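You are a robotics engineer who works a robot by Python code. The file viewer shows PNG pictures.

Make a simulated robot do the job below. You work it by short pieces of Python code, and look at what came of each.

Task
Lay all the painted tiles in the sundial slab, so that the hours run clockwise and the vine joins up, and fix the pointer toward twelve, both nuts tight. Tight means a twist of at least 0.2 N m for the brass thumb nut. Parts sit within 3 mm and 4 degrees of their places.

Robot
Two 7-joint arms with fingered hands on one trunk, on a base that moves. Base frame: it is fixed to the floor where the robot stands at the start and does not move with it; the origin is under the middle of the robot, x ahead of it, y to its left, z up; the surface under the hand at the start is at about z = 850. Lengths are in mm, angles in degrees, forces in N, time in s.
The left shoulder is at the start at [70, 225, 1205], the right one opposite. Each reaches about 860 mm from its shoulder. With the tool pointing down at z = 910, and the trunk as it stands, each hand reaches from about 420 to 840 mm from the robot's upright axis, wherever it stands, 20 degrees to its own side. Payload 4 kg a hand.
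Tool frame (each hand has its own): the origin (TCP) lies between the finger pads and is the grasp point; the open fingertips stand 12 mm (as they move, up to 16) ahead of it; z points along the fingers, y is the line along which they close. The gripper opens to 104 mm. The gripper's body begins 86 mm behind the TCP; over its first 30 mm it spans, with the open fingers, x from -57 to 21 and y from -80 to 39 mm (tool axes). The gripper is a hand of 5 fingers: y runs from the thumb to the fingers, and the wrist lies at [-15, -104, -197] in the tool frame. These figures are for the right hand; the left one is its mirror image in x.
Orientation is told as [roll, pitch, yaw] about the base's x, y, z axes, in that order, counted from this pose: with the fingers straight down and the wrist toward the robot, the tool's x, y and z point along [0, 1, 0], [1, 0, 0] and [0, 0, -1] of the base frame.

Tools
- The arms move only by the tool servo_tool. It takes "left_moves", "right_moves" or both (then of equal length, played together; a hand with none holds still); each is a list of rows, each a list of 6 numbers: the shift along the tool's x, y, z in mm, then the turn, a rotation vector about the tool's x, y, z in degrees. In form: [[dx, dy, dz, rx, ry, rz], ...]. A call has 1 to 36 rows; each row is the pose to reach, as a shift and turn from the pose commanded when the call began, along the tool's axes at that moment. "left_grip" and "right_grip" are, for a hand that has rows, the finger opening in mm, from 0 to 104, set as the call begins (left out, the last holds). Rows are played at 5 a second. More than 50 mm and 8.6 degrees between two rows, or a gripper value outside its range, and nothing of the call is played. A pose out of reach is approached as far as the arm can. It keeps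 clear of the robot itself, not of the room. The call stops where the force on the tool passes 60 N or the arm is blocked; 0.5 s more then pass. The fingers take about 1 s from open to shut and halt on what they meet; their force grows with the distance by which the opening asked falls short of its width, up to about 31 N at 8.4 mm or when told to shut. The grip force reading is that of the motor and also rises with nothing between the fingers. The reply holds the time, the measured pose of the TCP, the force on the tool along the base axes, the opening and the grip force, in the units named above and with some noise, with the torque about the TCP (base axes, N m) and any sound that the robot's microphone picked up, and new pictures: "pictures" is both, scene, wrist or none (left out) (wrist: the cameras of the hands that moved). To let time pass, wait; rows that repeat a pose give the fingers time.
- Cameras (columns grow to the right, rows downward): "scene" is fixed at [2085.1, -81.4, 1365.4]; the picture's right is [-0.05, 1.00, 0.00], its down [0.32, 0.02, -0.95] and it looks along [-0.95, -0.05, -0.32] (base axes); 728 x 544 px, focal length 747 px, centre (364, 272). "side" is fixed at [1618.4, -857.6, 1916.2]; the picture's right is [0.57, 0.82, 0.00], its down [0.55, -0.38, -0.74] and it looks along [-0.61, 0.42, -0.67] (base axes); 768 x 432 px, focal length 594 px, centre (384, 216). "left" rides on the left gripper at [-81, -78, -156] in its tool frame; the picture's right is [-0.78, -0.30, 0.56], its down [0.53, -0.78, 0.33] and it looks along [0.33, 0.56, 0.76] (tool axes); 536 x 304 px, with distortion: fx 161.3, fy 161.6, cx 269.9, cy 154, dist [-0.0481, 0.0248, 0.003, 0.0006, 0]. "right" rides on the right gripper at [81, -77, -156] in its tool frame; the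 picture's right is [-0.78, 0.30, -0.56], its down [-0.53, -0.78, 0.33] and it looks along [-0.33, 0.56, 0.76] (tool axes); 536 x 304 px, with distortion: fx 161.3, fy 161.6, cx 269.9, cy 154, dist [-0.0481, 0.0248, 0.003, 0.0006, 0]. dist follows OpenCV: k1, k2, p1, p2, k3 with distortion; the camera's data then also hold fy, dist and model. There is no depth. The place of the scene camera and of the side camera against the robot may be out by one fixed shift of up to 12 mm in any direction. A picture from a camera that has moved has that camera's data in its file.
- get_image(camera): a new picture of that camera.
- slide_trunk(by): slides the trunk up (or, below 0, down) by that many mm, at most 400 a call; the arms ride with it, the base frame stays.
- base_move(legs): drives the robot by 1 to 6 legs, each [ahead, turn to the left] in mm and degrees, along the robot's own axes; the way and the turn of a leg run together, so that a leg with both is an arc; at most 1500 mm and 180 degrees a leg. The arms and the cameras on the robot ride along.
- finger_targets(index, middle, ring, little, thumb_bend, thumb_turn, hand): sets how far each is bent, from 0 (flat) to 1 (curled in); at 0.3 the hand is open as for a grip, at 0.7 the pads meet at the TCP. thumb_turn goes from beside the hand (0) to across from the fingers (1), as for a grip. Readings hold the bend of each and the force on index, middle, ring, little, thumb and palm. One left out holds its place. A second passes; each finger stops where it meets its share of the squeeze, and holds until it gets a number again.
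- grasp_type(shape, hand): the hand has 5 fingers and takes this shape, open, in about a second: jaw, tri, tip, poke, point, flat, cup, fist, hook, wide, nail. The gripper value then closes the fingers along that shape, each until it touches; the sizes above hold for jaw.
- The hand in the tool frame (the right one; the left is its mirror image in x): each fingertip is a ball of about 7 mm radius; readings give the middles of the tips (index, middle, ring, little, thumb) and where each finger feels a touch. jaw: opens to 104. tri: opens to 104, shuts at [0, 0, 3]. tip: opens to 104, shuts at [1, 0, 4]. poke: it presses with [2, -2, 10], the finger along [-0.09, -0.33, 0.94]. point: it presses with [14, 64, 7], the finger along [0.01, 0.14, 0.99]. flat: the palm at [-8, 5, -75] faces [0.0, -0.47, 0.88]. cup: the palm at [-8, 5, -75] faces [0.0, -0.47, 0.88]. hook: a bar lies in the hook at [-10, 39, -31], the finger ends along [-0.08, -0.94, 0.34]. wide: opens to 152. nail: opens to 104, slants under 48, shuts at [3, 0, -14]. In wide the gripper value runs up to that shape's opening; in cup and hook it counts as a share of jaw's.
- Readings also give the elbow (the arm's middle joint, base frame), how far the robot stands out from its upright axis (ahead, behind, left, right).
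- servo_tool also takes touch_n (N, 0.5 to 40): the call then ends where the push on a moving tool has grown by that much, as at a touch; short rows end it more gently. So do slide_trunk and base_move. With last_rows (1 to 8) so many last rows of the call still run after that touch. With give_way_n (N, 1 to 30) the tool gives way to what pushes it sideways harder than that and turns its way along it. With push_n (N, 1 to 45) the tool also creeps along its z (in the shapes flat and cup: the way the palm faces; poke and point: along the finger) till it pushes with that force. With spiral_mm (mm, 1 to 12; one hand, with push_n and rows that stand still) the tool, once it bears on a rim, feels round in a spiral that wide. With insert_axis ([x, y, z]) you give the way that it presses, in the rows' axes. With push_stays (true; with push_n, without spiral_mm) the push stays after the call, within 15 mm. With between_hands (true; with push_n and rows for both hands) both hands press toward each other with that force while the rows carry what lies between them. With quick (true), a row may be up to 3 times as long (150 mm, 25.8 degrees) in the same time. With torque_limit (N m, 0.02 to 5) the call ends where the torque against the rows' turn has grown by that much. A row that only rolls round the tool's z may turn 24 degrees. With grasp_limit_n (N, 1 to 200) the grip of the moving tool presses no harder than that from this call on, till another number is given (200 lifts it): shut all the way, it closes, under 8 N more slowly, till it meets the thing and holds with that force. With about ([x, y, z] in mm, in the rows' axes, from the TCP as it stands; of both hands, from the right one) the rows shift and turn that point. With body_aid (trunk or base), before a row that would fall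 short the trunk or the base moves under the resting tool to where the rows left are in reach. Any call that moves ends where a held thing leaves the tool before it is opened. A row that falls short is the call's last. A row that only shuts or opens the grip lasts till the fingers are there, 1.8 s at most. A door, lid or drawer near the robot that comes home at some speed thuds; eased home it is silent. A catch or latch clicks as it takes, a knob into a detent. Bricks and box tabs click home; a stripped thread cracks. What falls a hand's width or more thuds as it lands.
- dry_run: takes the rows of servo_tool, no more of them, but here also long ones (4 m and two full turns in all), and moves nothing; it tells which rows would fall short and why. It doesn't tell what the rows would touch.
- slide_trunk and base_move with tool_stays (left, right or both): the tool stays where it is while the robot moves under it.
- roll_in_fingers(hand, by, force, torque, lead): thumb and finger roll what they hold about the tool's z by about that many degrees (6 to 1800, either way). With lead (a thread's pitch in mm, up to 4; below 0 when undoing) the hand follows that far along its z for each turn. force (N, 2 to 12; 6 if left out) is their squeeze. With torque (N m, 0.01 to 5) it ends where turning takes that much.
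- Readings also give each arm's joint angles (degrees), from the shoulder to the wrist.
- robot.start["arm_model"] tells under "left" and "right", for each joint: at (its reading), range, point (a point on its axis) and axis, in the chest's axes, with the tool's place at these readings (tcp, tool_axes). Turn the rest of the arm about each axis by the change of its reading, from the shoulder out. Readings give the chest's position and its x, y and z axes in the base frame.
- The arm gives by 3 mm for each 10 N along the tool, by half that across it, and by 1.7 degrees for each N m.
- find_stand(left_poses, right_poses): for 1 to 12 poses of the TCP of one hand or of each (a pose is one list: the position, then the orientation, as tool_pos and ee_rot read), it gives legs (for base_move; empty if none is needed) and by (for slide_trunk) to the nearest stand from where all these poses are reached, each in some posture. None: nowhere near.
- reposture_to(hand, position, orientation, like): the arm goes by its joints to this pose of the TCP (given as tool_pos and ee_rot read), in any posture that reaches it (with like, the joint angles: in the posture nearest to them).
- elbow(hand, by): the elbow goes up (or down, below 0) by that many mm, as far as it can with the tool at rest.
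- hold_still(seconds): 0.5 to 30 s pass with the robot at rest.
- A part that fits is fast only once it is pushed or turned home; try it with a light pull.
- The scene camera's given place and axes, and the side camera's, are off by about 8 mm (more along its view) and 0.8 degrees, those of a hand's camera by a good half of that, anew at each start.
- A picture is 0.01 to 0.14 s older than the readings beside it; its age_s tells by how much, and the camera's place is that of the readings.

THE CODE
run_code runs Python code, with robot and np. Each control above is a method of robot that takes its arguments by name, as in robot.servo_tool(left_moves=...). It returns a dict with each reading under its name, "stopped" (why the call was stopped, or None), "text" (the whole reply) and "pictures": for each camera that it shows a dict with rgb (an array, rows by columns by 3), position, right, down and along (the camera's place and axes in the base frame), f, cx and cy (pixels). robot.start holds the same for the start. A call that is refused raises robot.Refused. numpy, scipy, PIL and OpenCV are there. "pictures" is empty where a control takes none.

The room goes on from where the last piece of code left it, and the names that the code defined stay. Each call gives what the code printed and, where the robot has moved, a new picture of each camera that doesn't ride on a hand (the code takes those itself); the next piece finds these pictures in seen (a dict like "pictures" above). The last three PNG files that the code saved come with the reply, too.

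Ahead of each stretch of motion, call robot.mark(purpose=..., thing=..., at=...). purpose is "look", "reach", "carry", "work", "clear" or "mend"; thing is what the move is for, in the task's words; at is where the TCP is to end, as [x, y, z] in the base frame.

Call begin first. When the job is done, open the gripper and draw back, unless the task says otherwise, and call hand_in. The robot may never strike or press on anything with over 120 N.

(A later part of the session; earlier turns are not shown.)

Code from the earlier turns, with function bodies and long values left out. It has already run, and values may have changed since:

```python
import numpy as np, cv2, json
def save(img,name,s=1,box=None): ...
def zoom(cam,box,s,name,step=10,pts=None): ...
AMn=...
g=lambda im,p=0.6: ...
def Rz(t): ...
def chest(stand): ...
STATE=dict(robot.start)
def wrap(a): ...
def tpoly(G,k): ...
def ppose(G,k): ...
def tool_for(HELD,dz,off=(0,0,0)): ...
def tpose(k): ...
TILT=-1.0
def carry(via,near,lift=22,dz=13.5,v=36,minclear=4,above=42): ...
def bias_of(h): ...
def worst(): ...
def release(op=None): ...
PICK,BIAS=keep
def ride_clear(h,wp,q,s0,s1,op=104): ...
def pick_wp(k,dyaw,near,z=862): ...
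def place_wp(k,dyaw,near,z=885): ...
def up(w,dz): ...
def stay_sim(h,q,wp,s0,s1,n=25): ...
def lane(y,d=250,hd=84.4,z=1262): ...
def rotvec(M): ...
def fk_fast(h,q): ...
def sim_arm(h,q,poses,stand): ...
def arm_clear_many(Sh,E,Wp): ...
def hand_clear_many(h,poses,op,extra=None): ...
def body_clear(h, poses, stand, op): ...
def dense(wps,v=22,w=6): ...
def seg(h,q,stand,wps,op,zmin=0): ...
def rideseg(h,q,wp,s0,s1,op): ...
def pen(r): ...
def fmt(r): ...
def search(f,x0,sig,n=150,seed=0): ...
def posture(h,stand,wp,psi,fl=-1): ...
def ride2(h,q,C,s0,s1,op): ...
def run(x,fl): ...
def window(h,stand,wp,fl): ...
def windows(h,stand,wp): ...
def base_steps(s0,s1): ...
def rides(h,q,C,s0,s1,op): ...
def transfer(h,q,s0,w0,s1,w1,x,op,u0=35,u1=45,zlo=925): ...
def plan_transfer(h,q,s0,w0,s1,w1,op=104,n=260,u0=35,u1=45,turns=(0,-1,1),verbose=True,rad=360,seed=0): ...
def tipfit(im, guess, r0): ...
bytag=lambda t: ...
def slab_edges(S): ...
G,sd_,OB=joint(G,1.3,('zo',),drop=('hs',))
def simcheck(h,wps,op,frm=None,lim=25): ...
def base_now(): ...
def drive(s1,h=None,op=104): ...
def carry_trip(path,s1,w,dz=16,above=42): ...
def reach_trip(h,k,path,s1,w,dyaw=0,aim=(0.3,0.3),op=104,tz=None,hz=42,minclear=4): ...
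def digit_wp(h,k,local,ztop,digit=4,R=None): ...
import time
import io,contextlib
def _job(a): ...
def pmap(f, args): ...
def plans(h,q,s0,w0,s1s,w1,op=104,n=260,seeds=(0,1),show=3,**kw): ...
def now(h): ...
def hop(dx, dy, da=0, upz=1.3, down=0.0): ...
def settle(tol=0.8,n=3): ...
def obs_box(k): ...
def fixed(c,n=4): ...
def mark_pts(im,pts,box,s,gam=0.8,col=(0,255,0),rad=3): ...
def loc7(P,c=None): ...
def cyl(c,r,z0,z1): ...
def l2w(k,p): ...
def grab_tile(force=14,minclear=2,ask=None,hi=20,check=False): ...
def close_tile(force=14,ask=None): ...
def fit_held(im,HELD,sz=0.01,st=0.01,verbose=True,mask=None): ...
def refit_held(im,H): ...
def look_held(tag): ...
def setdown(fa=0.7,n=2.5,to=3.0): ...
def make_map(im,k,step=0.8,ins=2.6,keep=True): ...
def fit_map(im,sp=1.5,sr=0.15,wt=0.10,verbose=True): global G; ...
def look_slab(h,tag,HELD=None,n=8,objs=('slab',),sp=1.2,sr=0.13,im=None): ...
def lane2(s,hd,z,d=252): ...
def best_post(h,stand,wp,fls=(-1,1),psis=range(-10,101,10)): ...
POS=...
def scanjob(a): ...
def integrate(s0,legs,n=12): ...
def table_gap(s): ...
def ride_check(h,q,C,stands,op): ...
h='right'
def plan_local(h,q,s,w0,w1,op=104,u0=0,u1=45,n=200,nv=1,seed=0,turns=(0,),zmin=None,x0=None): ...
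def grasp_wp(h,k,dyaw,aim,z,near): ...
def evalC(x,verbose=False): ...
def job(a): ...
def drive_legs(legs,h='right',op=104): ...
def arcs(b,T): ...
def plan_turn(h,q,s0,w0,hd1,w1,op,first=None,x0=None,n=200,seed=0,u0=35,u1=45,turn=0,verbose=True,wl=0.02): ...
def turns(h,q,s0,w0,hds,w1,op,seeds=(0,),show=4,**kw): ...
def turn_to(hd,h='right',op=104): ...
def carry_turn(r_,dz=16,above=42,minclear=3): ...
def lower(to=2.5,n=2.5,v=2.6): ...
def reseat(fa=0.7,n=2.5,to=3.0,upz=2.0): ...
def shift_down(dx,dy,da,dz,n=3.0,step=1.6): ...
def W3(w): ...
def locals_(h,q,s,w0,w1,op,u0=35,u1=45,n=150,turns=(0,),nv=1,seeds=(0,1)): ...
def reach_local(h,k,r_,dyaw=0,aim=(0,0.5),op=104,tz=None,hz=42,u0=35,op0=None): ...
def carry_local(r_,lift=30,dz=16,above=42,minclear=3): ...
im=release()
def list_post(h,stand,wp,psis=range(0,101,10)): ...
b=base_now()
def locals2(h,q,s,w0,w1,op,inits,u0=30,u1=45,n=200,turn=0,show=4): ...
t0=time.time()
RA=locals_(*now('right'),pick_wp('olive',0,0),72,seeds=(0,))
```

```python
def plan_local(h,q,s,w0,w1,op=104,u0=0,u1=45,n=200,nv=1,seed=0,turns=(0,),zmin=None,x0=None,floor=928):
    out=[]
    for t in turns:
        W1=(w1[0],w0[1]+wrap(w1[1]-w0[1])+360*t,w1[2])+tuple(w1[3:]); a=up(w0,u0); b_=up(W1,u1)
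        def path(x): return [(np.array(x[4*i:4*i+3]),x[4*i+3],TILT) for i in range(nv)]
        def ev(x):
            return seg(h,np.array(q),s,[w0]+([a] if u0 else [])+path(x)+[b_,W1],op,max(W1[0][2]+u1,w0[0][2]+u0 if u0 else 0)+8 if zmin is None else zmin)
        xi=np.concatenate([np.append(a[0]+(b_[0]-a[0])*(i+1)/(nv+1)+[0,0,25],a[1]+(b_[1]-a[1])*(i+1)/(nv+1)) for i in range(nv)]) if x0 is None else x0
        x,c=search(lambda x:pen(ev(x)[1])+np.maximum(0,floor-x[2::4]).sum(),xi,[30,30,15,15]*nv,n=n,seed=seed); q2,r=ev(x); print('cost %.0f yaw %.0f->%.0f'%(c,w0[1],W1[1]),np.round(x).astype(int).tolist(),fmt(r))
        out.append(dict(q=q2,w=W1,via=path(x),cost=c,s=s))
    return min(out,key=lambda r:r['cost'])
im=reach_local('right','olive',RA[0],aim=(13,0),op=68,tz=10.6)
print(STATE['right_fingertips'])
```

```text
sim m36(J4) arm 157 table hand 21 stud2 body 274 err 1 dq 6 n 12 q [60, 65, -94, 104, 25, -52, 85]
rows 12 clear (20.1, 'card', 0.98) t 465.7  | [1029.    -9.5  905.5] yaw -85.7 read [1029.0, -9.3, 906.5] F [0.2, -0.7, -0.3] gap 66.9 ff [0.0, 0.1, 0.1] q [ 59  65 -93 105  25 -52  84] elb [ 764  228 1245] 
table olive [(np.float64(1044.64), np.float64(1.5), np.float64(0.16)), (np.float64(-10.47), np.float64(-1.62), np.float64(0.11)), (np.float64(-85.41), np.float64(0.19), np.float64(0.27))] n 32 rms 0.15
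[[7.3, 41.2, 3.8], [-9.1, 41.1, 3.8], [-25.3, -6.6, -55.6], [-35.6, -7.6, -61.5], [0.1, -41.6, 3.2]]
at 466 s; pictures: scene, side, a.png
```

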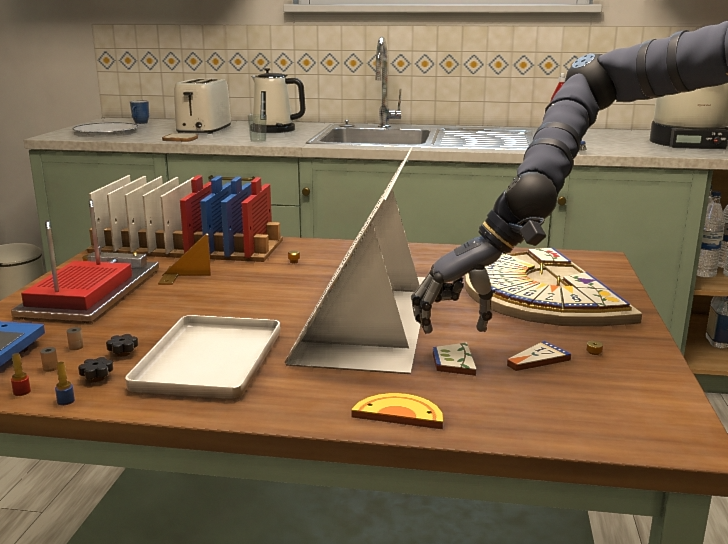

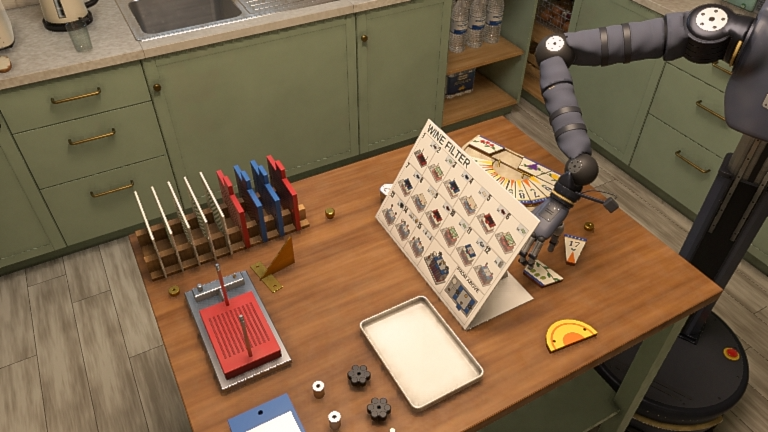

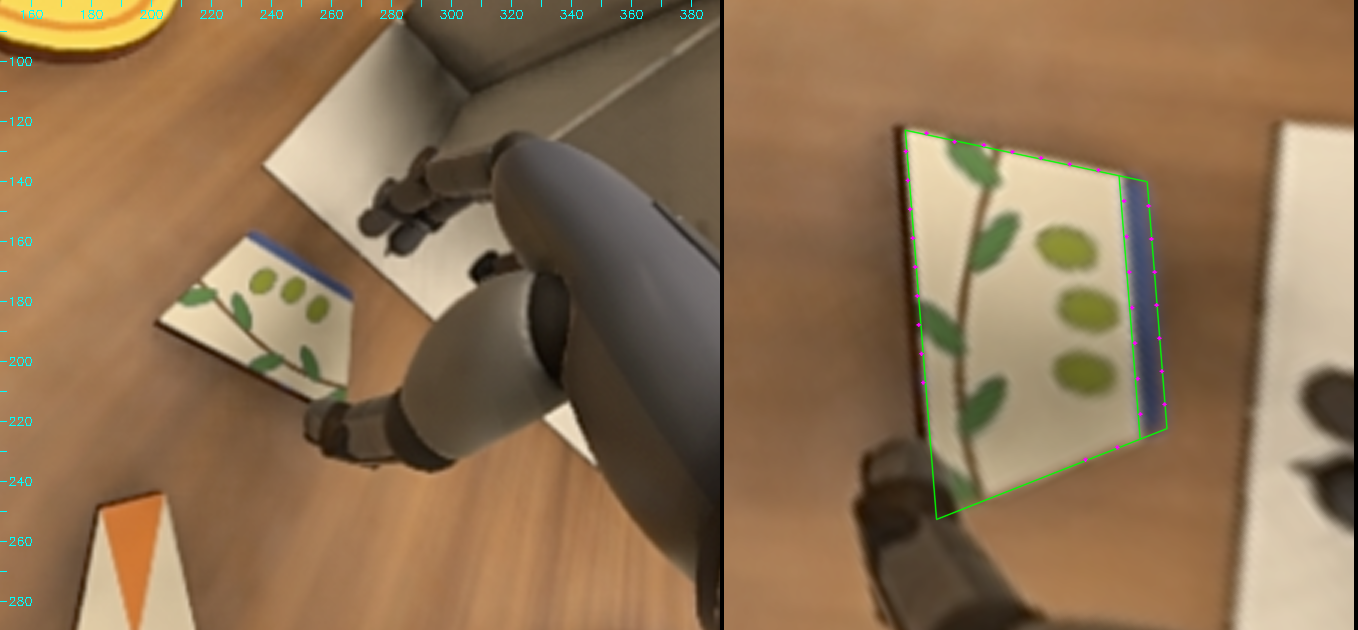

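```python
PICK['aim']=(13,-0.8)
H=grab_tile(minclear=0)
save(zoom(g(PICK['imc']['rgb'],0.8),(190,110,340,270),5,None),'b.png')
RD=locals2(*now('right'),place_wp('olive',0,0),58,[[896,156,935,-40,768,241,957,14],[956,118,930,-66,711,242,951,40],[793,238,930,-14,660,280,940,41],[904,100,931,-67,746,209,939,-11]],turn=1,u0=35)
```

```text
rows 12 clear (7.4, 'cardfoot', 0.57) t 468.7 stopped in row 12 (right hand): the force on the tool changed by as much as was asked; the | [1032.7  -13.4  860.3] yaw -85.7 read [1032.0, -12.5, 861.4] F [0.2, 0.4, 0.9] gap 66.8 ff [0.1, 0.0, 0.2] q [ 54  61 -93  98  21 -48  88] elb [ 780  223 1219] 
t 470.0  | [1032.5  -13.3  860.6] yaw -85.7 read [1031.8, -12.4, 861.6] F [-0.6, -0.7, 0.7] gap 50.6 ff [7.1, 5.8, 14.7] q [ 54  61 -93  98  21 -48  88] elb [ 779  224 1222] 
[[7.6, 28.5, 4.1], [-9.7, 28.4, 3.3], None, None, [-0.1, -30.3, 4.2]]
z by pose -0.89 held fit closedolive dx dy dz da dpitch droll [ 2.1  -0.16  0.    0.02 -0.   -0.  ] ncc 0.985 n 6025
held fit closedolive dx dy dz da dpitch droll [-0.3   0.21  0.59 -0.01 -0.    0.  ] ncc 0.985 n 5987
in tool [12.43 -0.08 -0.36]
cost 24 yaw -86->103 [884, 204, 930, -31, 768, 235, 957, 22] m28(J4) arm 134 table hand 34 stud2 body 184 err 1 dq 12 n 24 q [-12, 92, -40, 87, -83, 77, 1]
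cost 25 yaw -86->103 [956, 118, 930, -66, 711, 242, 951, 40] m26(J4) arm 134 table hand 36 stud2 body 182 err 1 dq 13 n 25 q [-18, 92, -34, 87, -83, 77, 1]
cost 25 yaw -86->103 [793, 246, 930, -14, 650, 292, 947, 41] m32(J4) arm 134 table hand 34 stud2 body 207 err 1 dq 11 n 25 q [-4, 92, -47, 87, -83, 77, 1]
cost 25 yaw -86->103 [904, 100, 931, -67, 763, 209, 939, 3] m32(J4) arm 134 table hand 31 stud1 body 225 err 1 dq 13 n 25 q [-13, 92, -39, 87, -83, 77, 1]
at 470 s; pictures: scene, side, b.png
```

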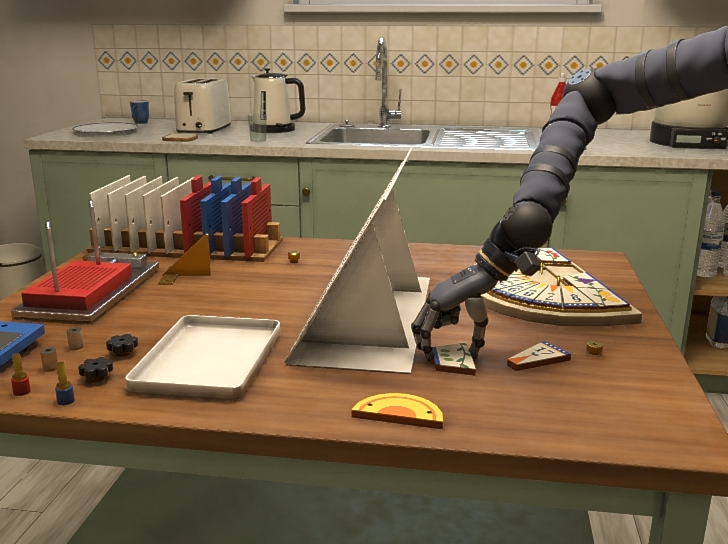

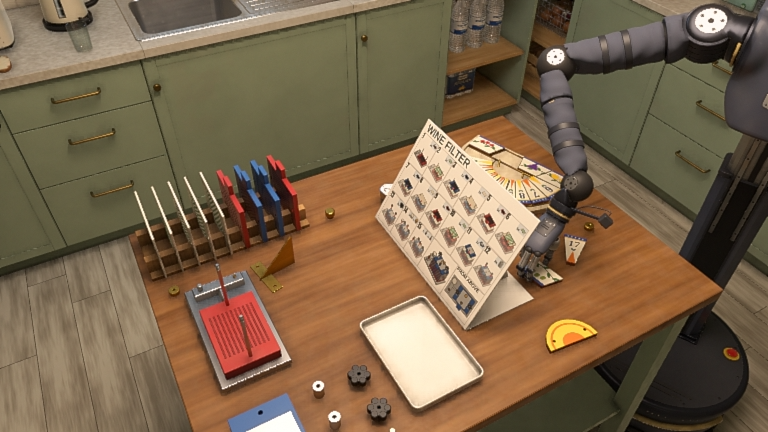

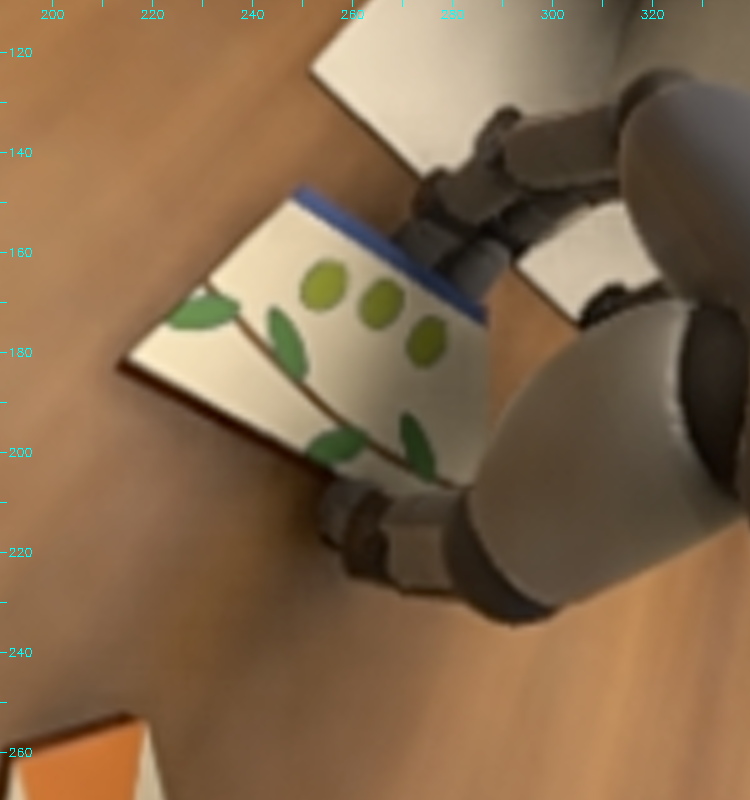

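```python
BIAS['right']=(0.0,0.0,0); PICK['op']=64
e=carry_local(RD[0],lift=35,dz=30,above=52,minclear=2)
```

```text
sim m28(J4) arm 134 table hand 12 cardfoot body 186 err 1 dq 12 n 25 q [-10, 92, -41, 87, -83, 77, 1]
rows 29 clear (9.6, 'stud2', 0.99) t 476.2  | [685.5 234.1 909.8] yaw 102.8 read [685.2, 235.3, 912.0] F [-0.7, -0.3, -1.1] gap 49.3 ff [7.1, 6.4, 13.4] q [ -5  97 -47  93 -80  76   3] elb [ 686  327 1355] 
pose fit hoverPolive n 45 rms 0.13 tool [683.6 235.7 910.8] [  0.35  -0.76 102.7 ] shift [-1.9  1.7  1.1] sd [0.44 0.43 0.39 0.1  0.12 0.11]
map fit hoverPolive {'lemon': (2132, np.float64(0.91)), 7: (1797, np.float64(0.96)), 6: (4152, np.float64(0.94)), 15: (1504, np.float64(0.71))} strips 44 0.17 tool [683.2 236.  910.4] [  0.21  -0.74 102.62] sd [0.38 0.4  0.23 0.1  0.08 0.06]
held fit hoverPolive dx dy dz da dpitch droll [ 0.19 -0.16 -0.32 -0.33  0.42 -1.03] ncc 0.985 n 5895
   ncc 0.983 slid [ 0.3 -0.3 -0. ] err (array([ 0.4 ,  2.88, 30.55]), array([ 1.16,  0.04, -0.06]))
at 476 s; pictures: scene, side, b.png
```

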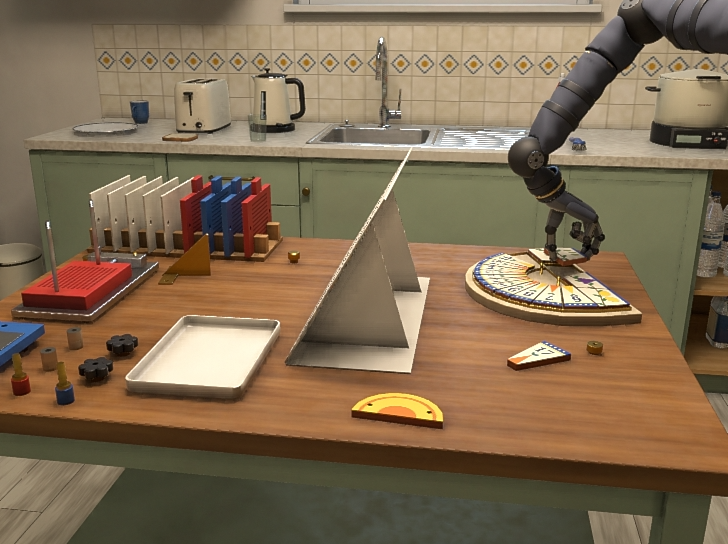

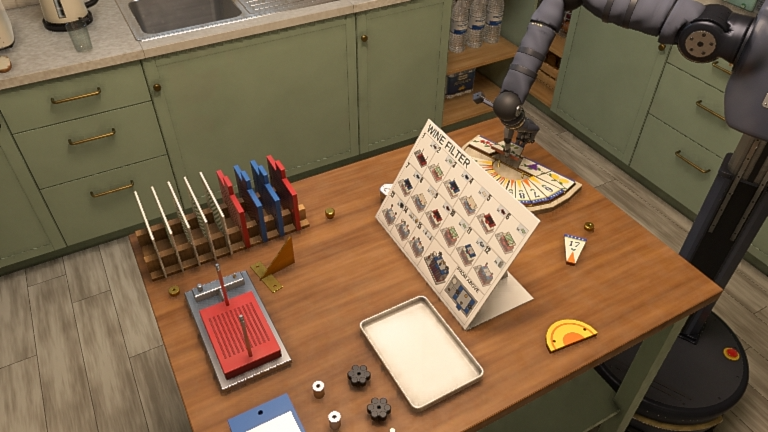

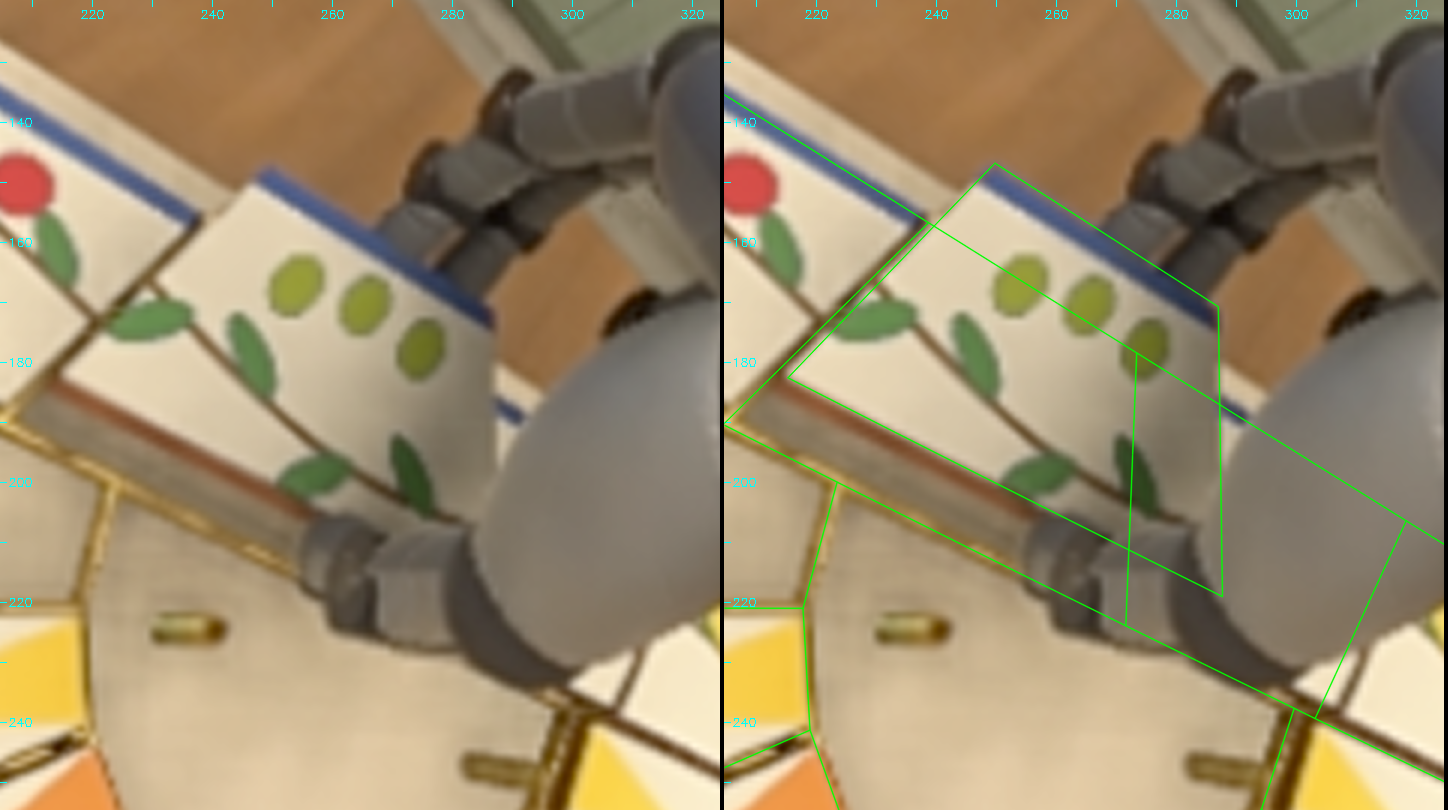

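```python
H=PICK['H']; PICK['H']=(H[0],H[1],H[2]@Rz(np.radians(-0.5)))
lower(v=3.6); print(worst(),STATE['right_touch'])
```

```text
rows 9 clear (9.7, 'stud2', 0.0) t 478.9 stopped in row 9 (right hand): the force on the tool changed by as much as was asked; the  | [688.3 235.5 884.6] yaw 102.2 read [688.1, 234.3, 883.7] F [-0.2, 0.4, 0.7] gap 49.6 ff [7.0, 7.1, 13.4] q [ -5  92 -46  90 -84  76   4] elb [ 686  331 1319] 
pose fit touchPolive n 49 rms 0.17 tool [686.7 236.1 883.8] [  0.5   -0.72 102.21] shift [-1.6  0.7 -0.8] sd [0.39 0.46 0.33 0.1  0.12 0.11]
map fit touchPolive {'lemon': (1304, np.float64(0.95)), 7: (1416, np.float64(0.96)), 6: (3722, np.float64(0.94)), 15: (1105, np.float64(0.64))} strips 49 0.18 tool [686.4 236.4 883.2] [  0.52  -0.63 102.15] sd [0.34 0.37 0.2  0.1  0.08 0.06]
   ncc 0.983 slid [ 0.2 -0.1 -0. ] err (array([ 0.08, -0.17,  3.44]), array([0.57, 0.14, 0.25]))
0.5874945323383715 [[9.2, 28.2, 3.0], [-8.2, 27.7, 4.5], None, None, [0.2, -28.6, 2.7]]
at 479 s; pictures: scene, side, b.png
```

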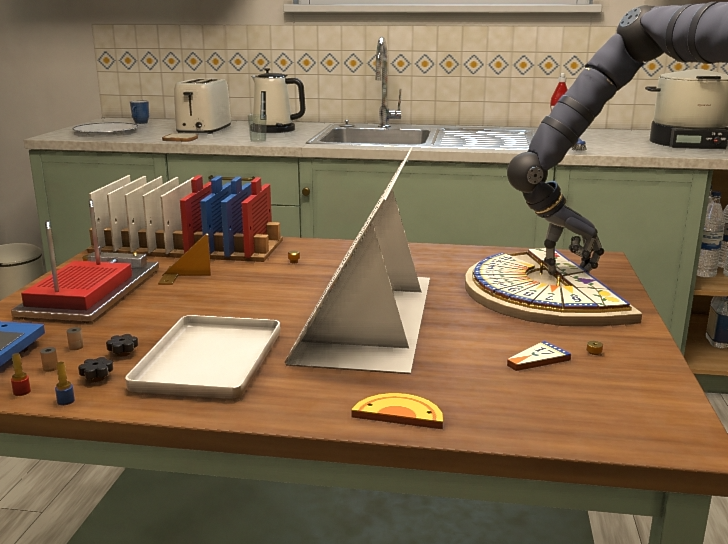

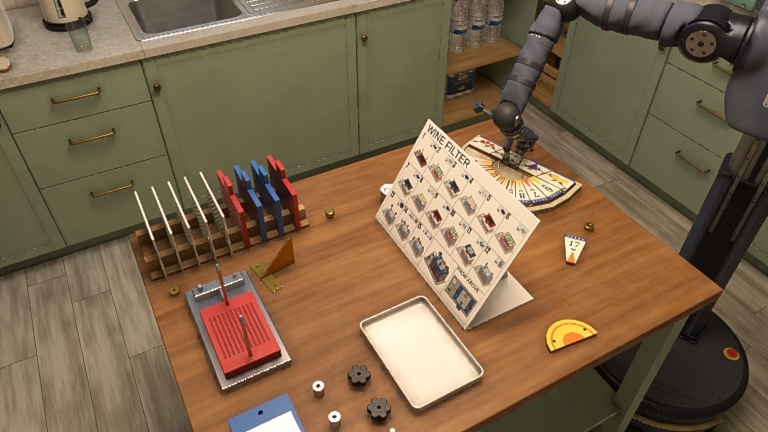

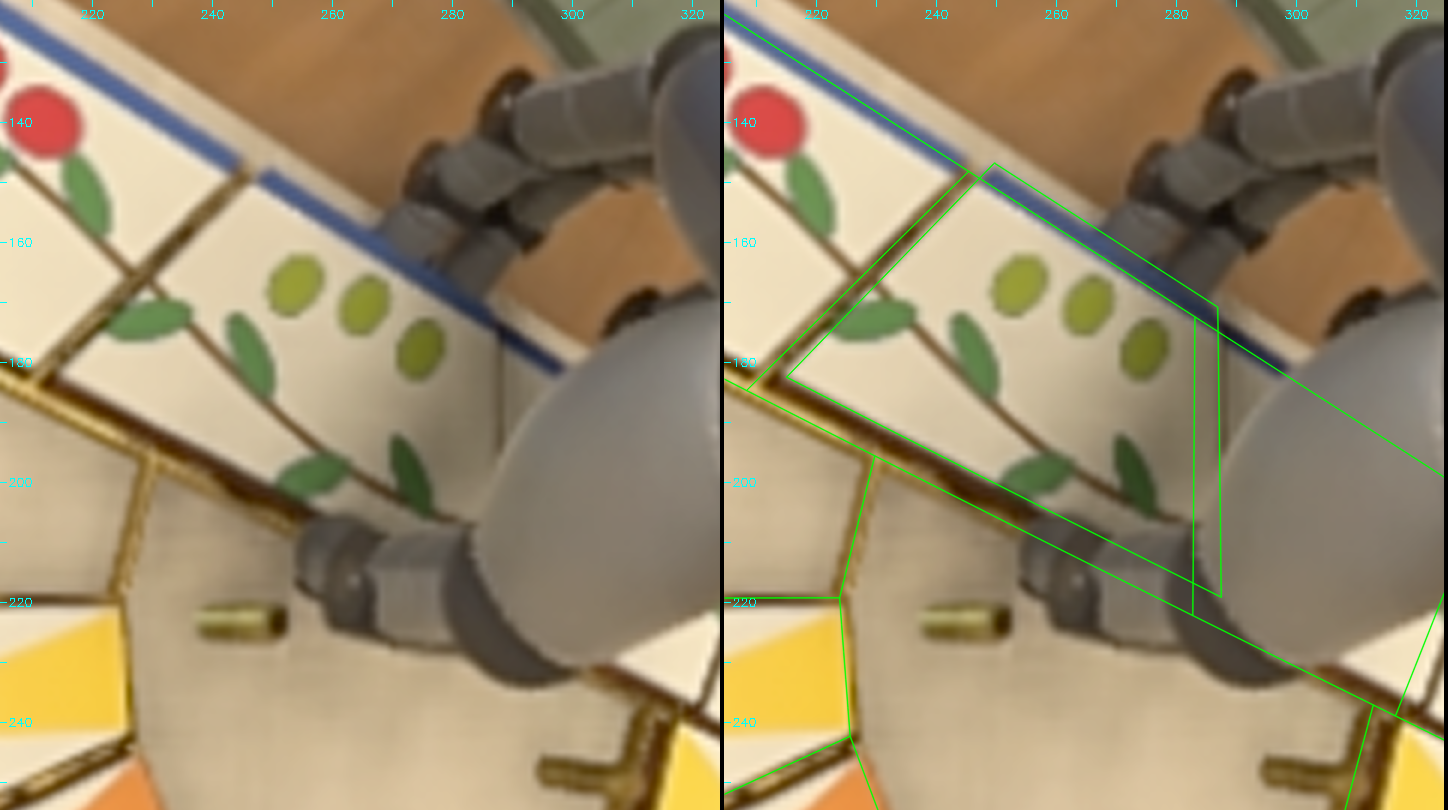

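```python
im=release(op=65); print(make_map(im,'olive'),make_map(im,'cherry'),make_map(im,16))
RA=locals_(*now('right'),pick_wp(17,0,0),104,nv=1)
RB=locals_(h,RA[0]['q'],base_now(),RA[0]['w'],place_wp(17,0,0),97,turns=(0,-1),nv=2,seeds=(0,))
```

```text
t 480.7  | [688.3 235.3 884.5] yaw 102.2 read [688.1, 234.2, 883.6] F [-0.5, -0.1, 0.7] gap 65.2 ff [0.0, 0.1, 0.0] q [ -5  92 -46  90 -84  76   4] elb [ 686  331 1319] 
pose fit relolive n 51 rms 0.17 tool [686.6 236.  883.7] [  0.52  -0.69 102.21] shift [-1.6  0.7 -0.8] sd [0.39 0.45 0.33 0.1  0.12 0.11]
map fit relolive {'lemon': (1282, np.float64(0.95)), 7: (1422, np.float64(0.96)), 6: (3737, np.float64(0.94)), 15: (1107, np.float64(0.65))} strips 51 0.18 tool [686.3 236.3 883.1] [  0.54  -0.6  102.14] sd [0.34 0.37 0.2  0.1  0.08 0.06]
held fit relolive dx dy dz da dpitch droll [-0.07 -0.63  1.29  0.51  0.09  0.5 ] ncc 0.986 n 6616
laid olive (array([-0.07, -0.63,  1.29]), array([0.51, 0.09, 0.5 ]))
0.8369375653993721 1.0 0.9724428997020854
cost 52 yaw 102->125 [860, 177, 938, 114] m1(J6) arm 106 card hand 30 stud1 body 261 err 1 dq 8 n 13 q [47, 42, -72, 82, -104, 109, 24]
cost 52 yaw 102->125 [860, 177, 938, 114] m1(J6) arm 106 card hand 30 stud1 body 261 err 1 dq 8 n 13 q [47, 42, -72, 82, -104, 109, 24]
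cost 52 yaw 125->204 [839, 187, 928, 151, 756, 171, 962, 178] m2(J6) arm 107 card hand 35 stud2 body 255 err 1 dq 7 n 16 q [32, 100, -95, 101, -153, 45, -40]
cost 67 yaw 125->-156 [733, 295, 928, 4, 733, 206, 960, -28] m2(J6) arm 107 card hand 33 stud2 body 259 err 1 dq 8 n 32 q [118, 124, -146, 101, 23, -61, 98]
at 481 s; pictures: scene, side, c.png
```

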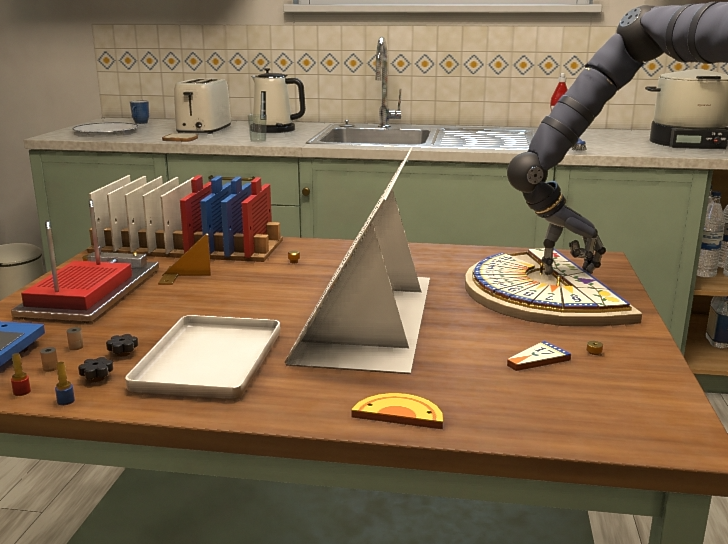

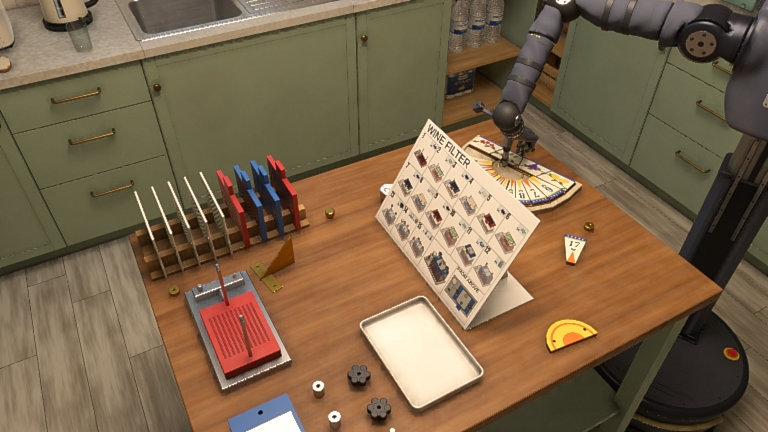

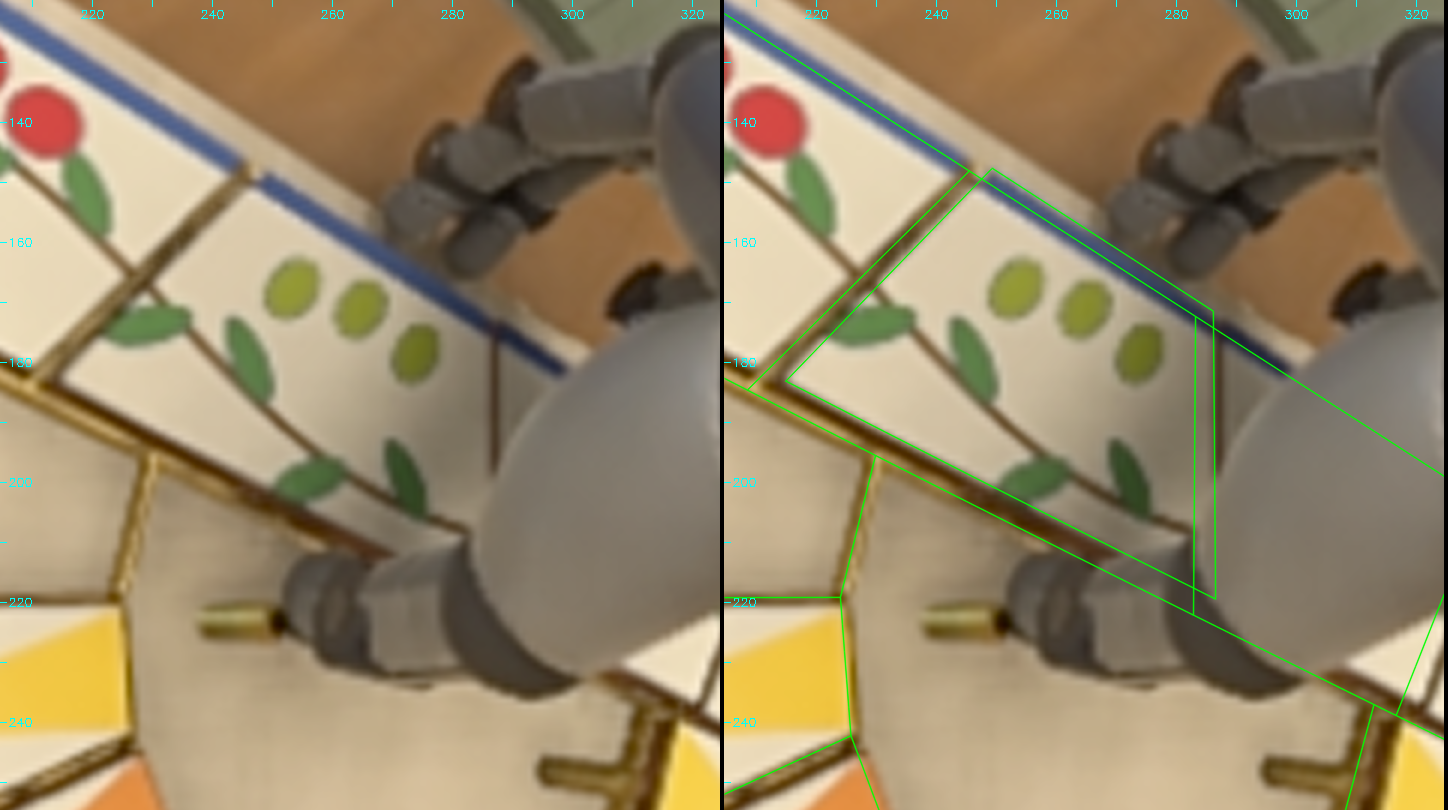

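```python
im=reach_local('right',17,RA[0],op0=65,u0=42,hz=40)
```

```text
sim m1(J6) arm 108 card hand 7 stud2 body 265 err 1 dq 8 n 12 q [47, 44, -68, 88, -103, 114, 27]
rows 4 clear (6.6, 'stud2', 0.0) t 482.0  | [687.4 235.7 918.8] yaw 102.3 read [686.2, 236.5, 920.2] F [0.4, -0.4, -0.7] gap 65.2 ff [0.1, 0.0, 0.0] q [ -5  98 -47  94 -79  75   3] elb [ 688  326 1360] 
rows 11 clear (14.8, 'stud2', 0.0) t 484.7  | [1032.7  116.5  896.3] yaw 125.7 read [1033.7, 116.3, 899.0] F [-0.3, 0.4, -0.5] gap 96.8 ff [0.0, 0.0, 0.0] q [ 57  46 -83  87 -95 106  28] elb [ 854  186 1194] 
table 17 [(np.float64(1033.18), np.float64(1.34), np.float64(0.13)), (np.float64(114.98), np.float64(-3.04), np.float64(0.15)), (np.float64(125.59), np.float64(0.09), np.float64(0.22))] n 36 rms 0.08
at 486 s; pictures: scene, side, a.png
```

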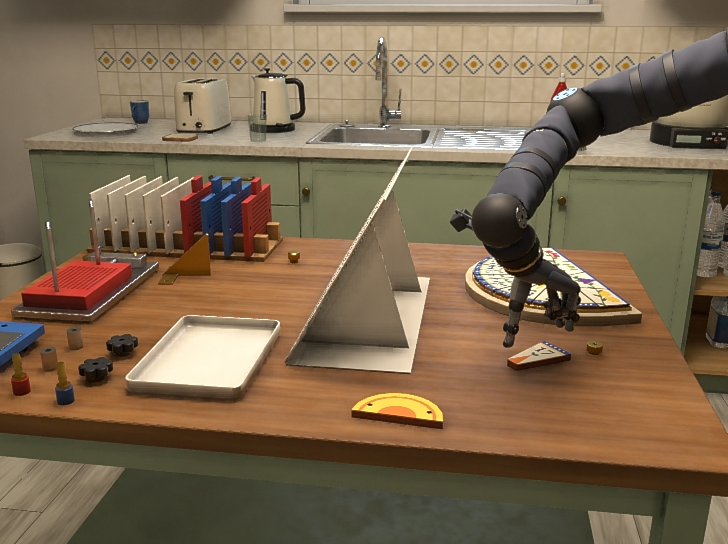

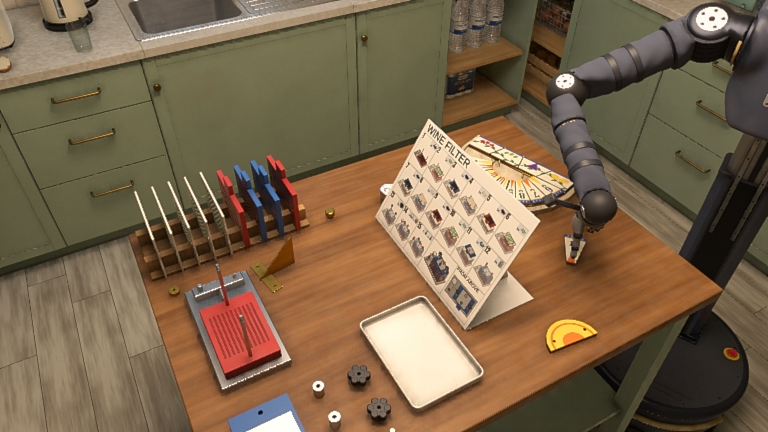

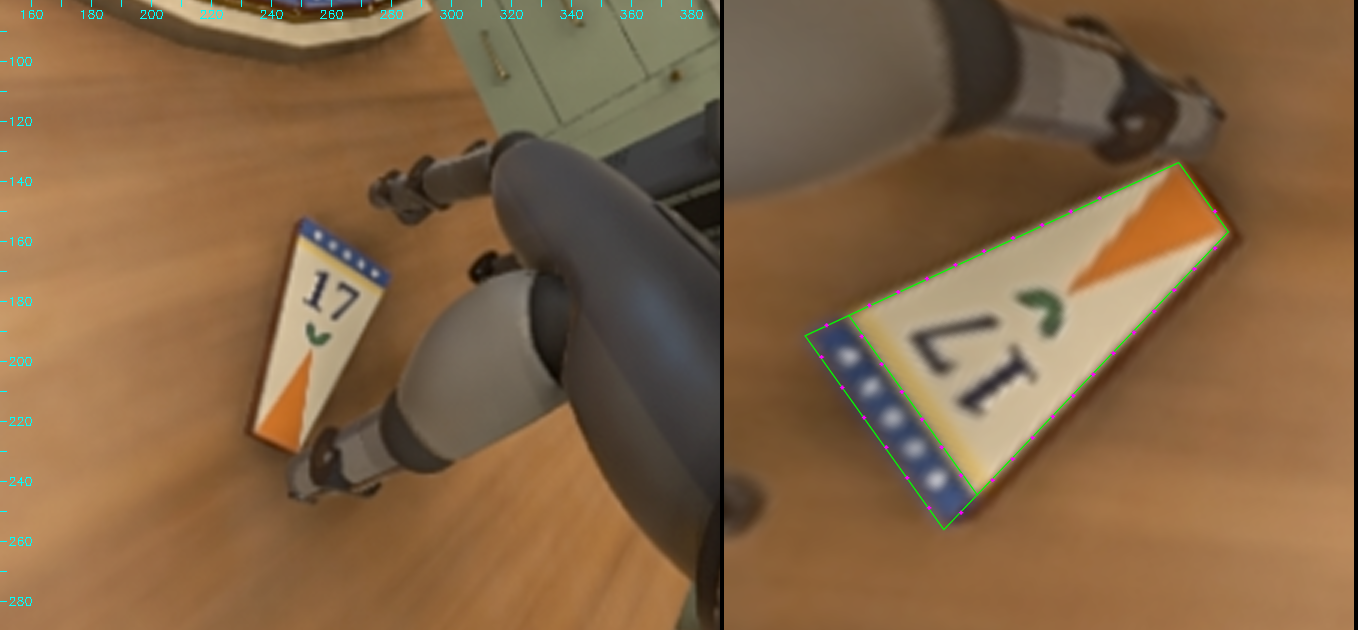

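```python
import inspect
print({k:v for k,v in PICK.items() if k not in ('im','imc','H','Hl','e')})
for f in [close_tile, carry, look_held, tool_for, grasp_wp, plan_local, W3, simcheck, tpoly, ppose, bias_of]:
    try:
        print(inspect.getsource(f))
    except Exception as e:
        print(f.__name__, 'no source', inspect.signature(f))
print(ppose(G,17), tpose(17), ppose(G,6))
```

```text
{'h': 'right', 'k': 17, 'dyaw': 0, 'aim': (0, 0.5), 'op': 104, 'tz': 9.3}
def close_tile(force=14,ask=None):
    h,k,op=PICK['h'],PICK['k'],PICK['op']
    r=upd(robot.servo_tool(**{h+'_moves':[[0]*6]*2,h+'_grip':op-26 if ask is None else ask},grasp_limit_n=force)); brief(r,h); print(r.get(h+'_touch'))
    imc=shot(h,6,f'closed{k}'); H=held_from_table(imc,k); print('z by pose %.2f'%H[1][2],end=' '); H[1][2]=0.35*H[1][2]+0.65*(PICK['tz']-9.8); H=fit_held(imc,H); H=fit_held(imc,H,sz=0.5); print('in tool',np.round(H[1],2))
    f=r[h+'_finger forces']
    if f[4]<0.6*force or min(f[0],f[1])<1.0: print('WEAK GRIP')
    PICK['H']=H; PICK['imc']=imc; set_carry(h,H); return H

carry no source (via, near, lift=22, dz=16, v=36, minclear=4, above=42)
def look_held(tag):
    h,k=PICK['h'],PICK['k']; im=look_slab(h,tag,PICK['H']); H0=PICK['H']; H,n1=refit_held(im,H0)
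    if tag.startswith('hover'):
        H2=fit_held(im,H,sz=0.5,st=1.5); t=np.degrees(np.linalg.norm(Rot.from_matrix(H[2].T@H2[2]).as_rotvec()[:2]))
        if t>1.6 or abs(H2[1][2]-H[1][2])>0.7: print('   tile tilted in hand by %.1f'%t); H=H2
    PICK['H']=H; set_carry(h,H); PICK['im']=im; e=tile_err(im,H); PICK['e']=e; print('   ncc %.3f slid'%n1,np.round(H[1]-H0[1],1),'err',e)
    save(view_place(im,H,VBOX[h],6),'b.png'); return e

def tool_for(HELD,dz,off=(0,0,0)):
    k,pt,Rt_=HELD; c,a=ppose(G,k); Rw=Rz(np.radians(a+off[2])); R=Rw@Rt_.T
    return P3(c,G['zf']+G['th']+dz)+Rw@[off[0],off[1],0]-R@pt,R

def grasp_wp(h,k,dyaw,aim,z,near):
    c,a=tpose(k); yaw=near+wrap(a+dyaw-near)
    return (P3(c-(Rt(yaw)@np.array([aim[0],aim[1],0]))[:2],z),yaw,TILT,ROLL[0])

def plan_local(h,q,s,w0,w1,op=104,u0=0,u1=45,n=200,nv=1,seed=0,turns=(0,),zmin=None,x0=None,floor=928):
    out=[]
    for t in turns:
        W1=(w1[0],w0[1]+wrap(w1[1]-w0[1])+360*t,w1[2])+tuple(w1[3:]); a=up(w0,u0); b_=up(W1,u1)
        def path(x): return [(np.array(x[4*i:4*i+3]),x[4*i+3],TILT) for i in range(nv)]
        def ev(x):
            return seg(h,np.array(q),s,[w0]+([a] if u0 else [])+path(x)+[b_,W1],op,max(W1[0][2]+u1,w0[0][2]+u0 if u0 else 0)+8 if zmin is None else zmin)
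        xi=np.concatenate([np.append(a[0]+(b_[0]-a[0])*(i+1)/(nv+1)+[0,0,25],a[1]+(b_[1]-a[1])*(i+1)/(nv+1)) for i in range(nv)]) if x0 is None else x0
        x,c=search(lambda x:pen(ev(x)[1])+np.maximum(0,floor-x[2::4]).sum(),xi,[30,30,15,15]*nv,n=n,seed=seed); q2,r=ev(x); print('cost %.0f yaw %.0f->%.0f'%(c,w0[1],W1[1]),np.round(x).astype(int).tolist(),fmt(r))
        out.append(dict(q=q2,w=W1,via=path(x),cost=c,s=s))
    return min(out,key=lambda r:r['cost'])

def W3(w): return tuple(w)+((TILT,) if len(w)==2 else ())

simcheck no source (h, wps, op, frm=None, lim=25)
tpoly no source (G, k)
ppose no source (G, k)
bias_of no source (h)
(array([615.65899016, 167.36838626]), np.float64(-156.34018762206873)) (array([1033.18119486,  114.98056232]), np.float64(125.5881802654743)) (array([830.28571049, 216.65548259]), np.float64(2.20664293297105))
at 486 s; pictures: none, as the robot has not moved
```

```python
PICK['aim']=(1.5,0.5); BIAS['right']=(0.4,-0.1,0)
H=grab_tile()
RB=locals_(*now('right'),place_wp(17,0,0),97,turns=(0,-1),nv=2)
```

```text
rows 10 clear (71.6, 'card', 0.83) t 490.6 stopped in row 10 (right hand): the force on the tool changed by as much as was asked; the | [1034.7  116.5  859.9] yaw 125.6 read [1033.7, 116.0, 860.4] F [-0.3, 0.2, 1.1] gap 96.7 ff [0.0, 0.7, 0.0] q [ 57  43 -89  82 -95 100  26] elb [ 866  181 1190] 
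t 492.3  | [1034.9  115.8  859.9] yaw 125.5 read [1033.6, 116.1, 860.9] F [0.2, 0.6, 2.0] gap 92.4 ff [8.3, 6.9, 14.1] q [ 57  43 -89  82 -95 100  26] elb [ 865  181 1189] 
[[9.5, 49.5, 0.5], [-9.6, 51.0, 5.0], None, None, [-0.3, -47.0, 0.2]]
z by pose -1.63 held fit closed17 dx dy dz da dpitch droll [ 1.76 -2.28  0.    0.52 -0.   -0.  ] ncc 0.979 n 5471
held fit closed17 dx dy dz da dpitch droll [-0.45  0.36  0.65  0.   -0.   -0.  ] ncc 0.981 n 5202
in tool [-0.07  1.68 -1.54]
cost 26 yaw 126->204 [874, 149, 929, 137, 758, 141, 968, 170] m10(J6) arm 106 card hand 32 stud1 body 271 err 1 dq 7 n 16 q [53, 101, -112, 101, -153, 47, -45]
cost 26 yaw 126->204 [848, 187, 929, 152, 743, 164, 950, 183] m10(J6) arm 106 card hand 32 stud2 body 250 err 1 dq 7 n 16 q [51, 101, -111, 101, -153, 47, -45]
cost 41 yaw 126->-156 [762, 245, 928, -12, 769, 131, 984, -53] m11(J6) arm 105 card hand 38 stud2 body 268 err 1 dq 6 n 32 q [52, 101, -111, 101, 27, -47, 135]
cost 41 yaw 126->-156 [753, 276, 928, 18, 739, 176, 959, -23] m11(J6) arm 106 card hand 32 stud2 body 259 err 1 dq 5 n 32 q [80, 105, -132, 101, 27, -50, 125]
at 492 s; pictures: scene, side
```

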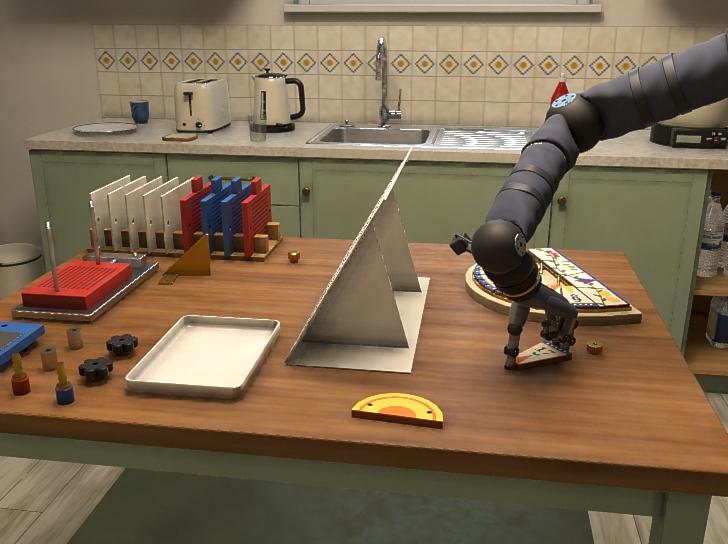

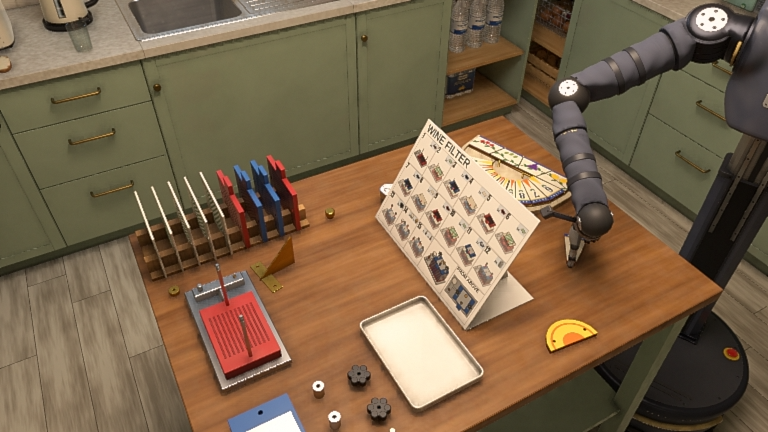

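```python
carry_local(RB[1])
```

```text
sim m11(J6) arm 106 card hand 74 card body 251 err 1 dq 7 n 16 q [51, 101, -111, 101, -153, 46, -45]
rows 18 clear (5.6, 'stud2', 0.95) t 497.1  | [618.1 166.8 896.7] yaw 202.9 read [615.8, 166.6, 896.4] F [0.4, 0.4, -0.5] gap 93.1 ff [8.3, 5.6, 14.0] q [  48  103 -107  103 -151   47  -46] elb [ 671  383 1358] 
pose fit hoverP17 n 24 rms 0.04 tool [616.5 167.6 896.9] [   0.16   -1.1  -157.06] shift [-1.6  0.8  0.2] sd [0.87 0.51 0.95 0.12 0.12 0.12]
map fit hoverP17 {10: (762, np.float64(0.95)), 11: (1407, np.float64(0.95)), 12: (1654, np.float64(0.96)), 13: (1881, np.float64(0.94)), 14: (2209, np.float64(0.91)), 15: (2991, np.float64(0.89)), 'olive': (3690, np.float64(0.94)), 16: (3917, np.float64(0.85))} strips 24 0.05 tool [615.4 167.4 895.5] [ 1.2000e-01 -8.7000e-01 -1.5737e+02] sd [0.35 0.36 0.22 0.1  0.11 0.07]
held fit hoverP17 dx dy dz da dpitch droll [ 0.33 -0.14 -0.23 -0.39  0.69 -1.56] ncc 0.976 n 5322
   tile tilted in hand by 1.7
   ncc 0.973 slid [ 0.8 -1.1  0.2] err (array([ 0.83,  0.56, 16.65]), array([-1.05,  0.73, -1.68]))
at 497 s; pictures: scene, side, b.png
```

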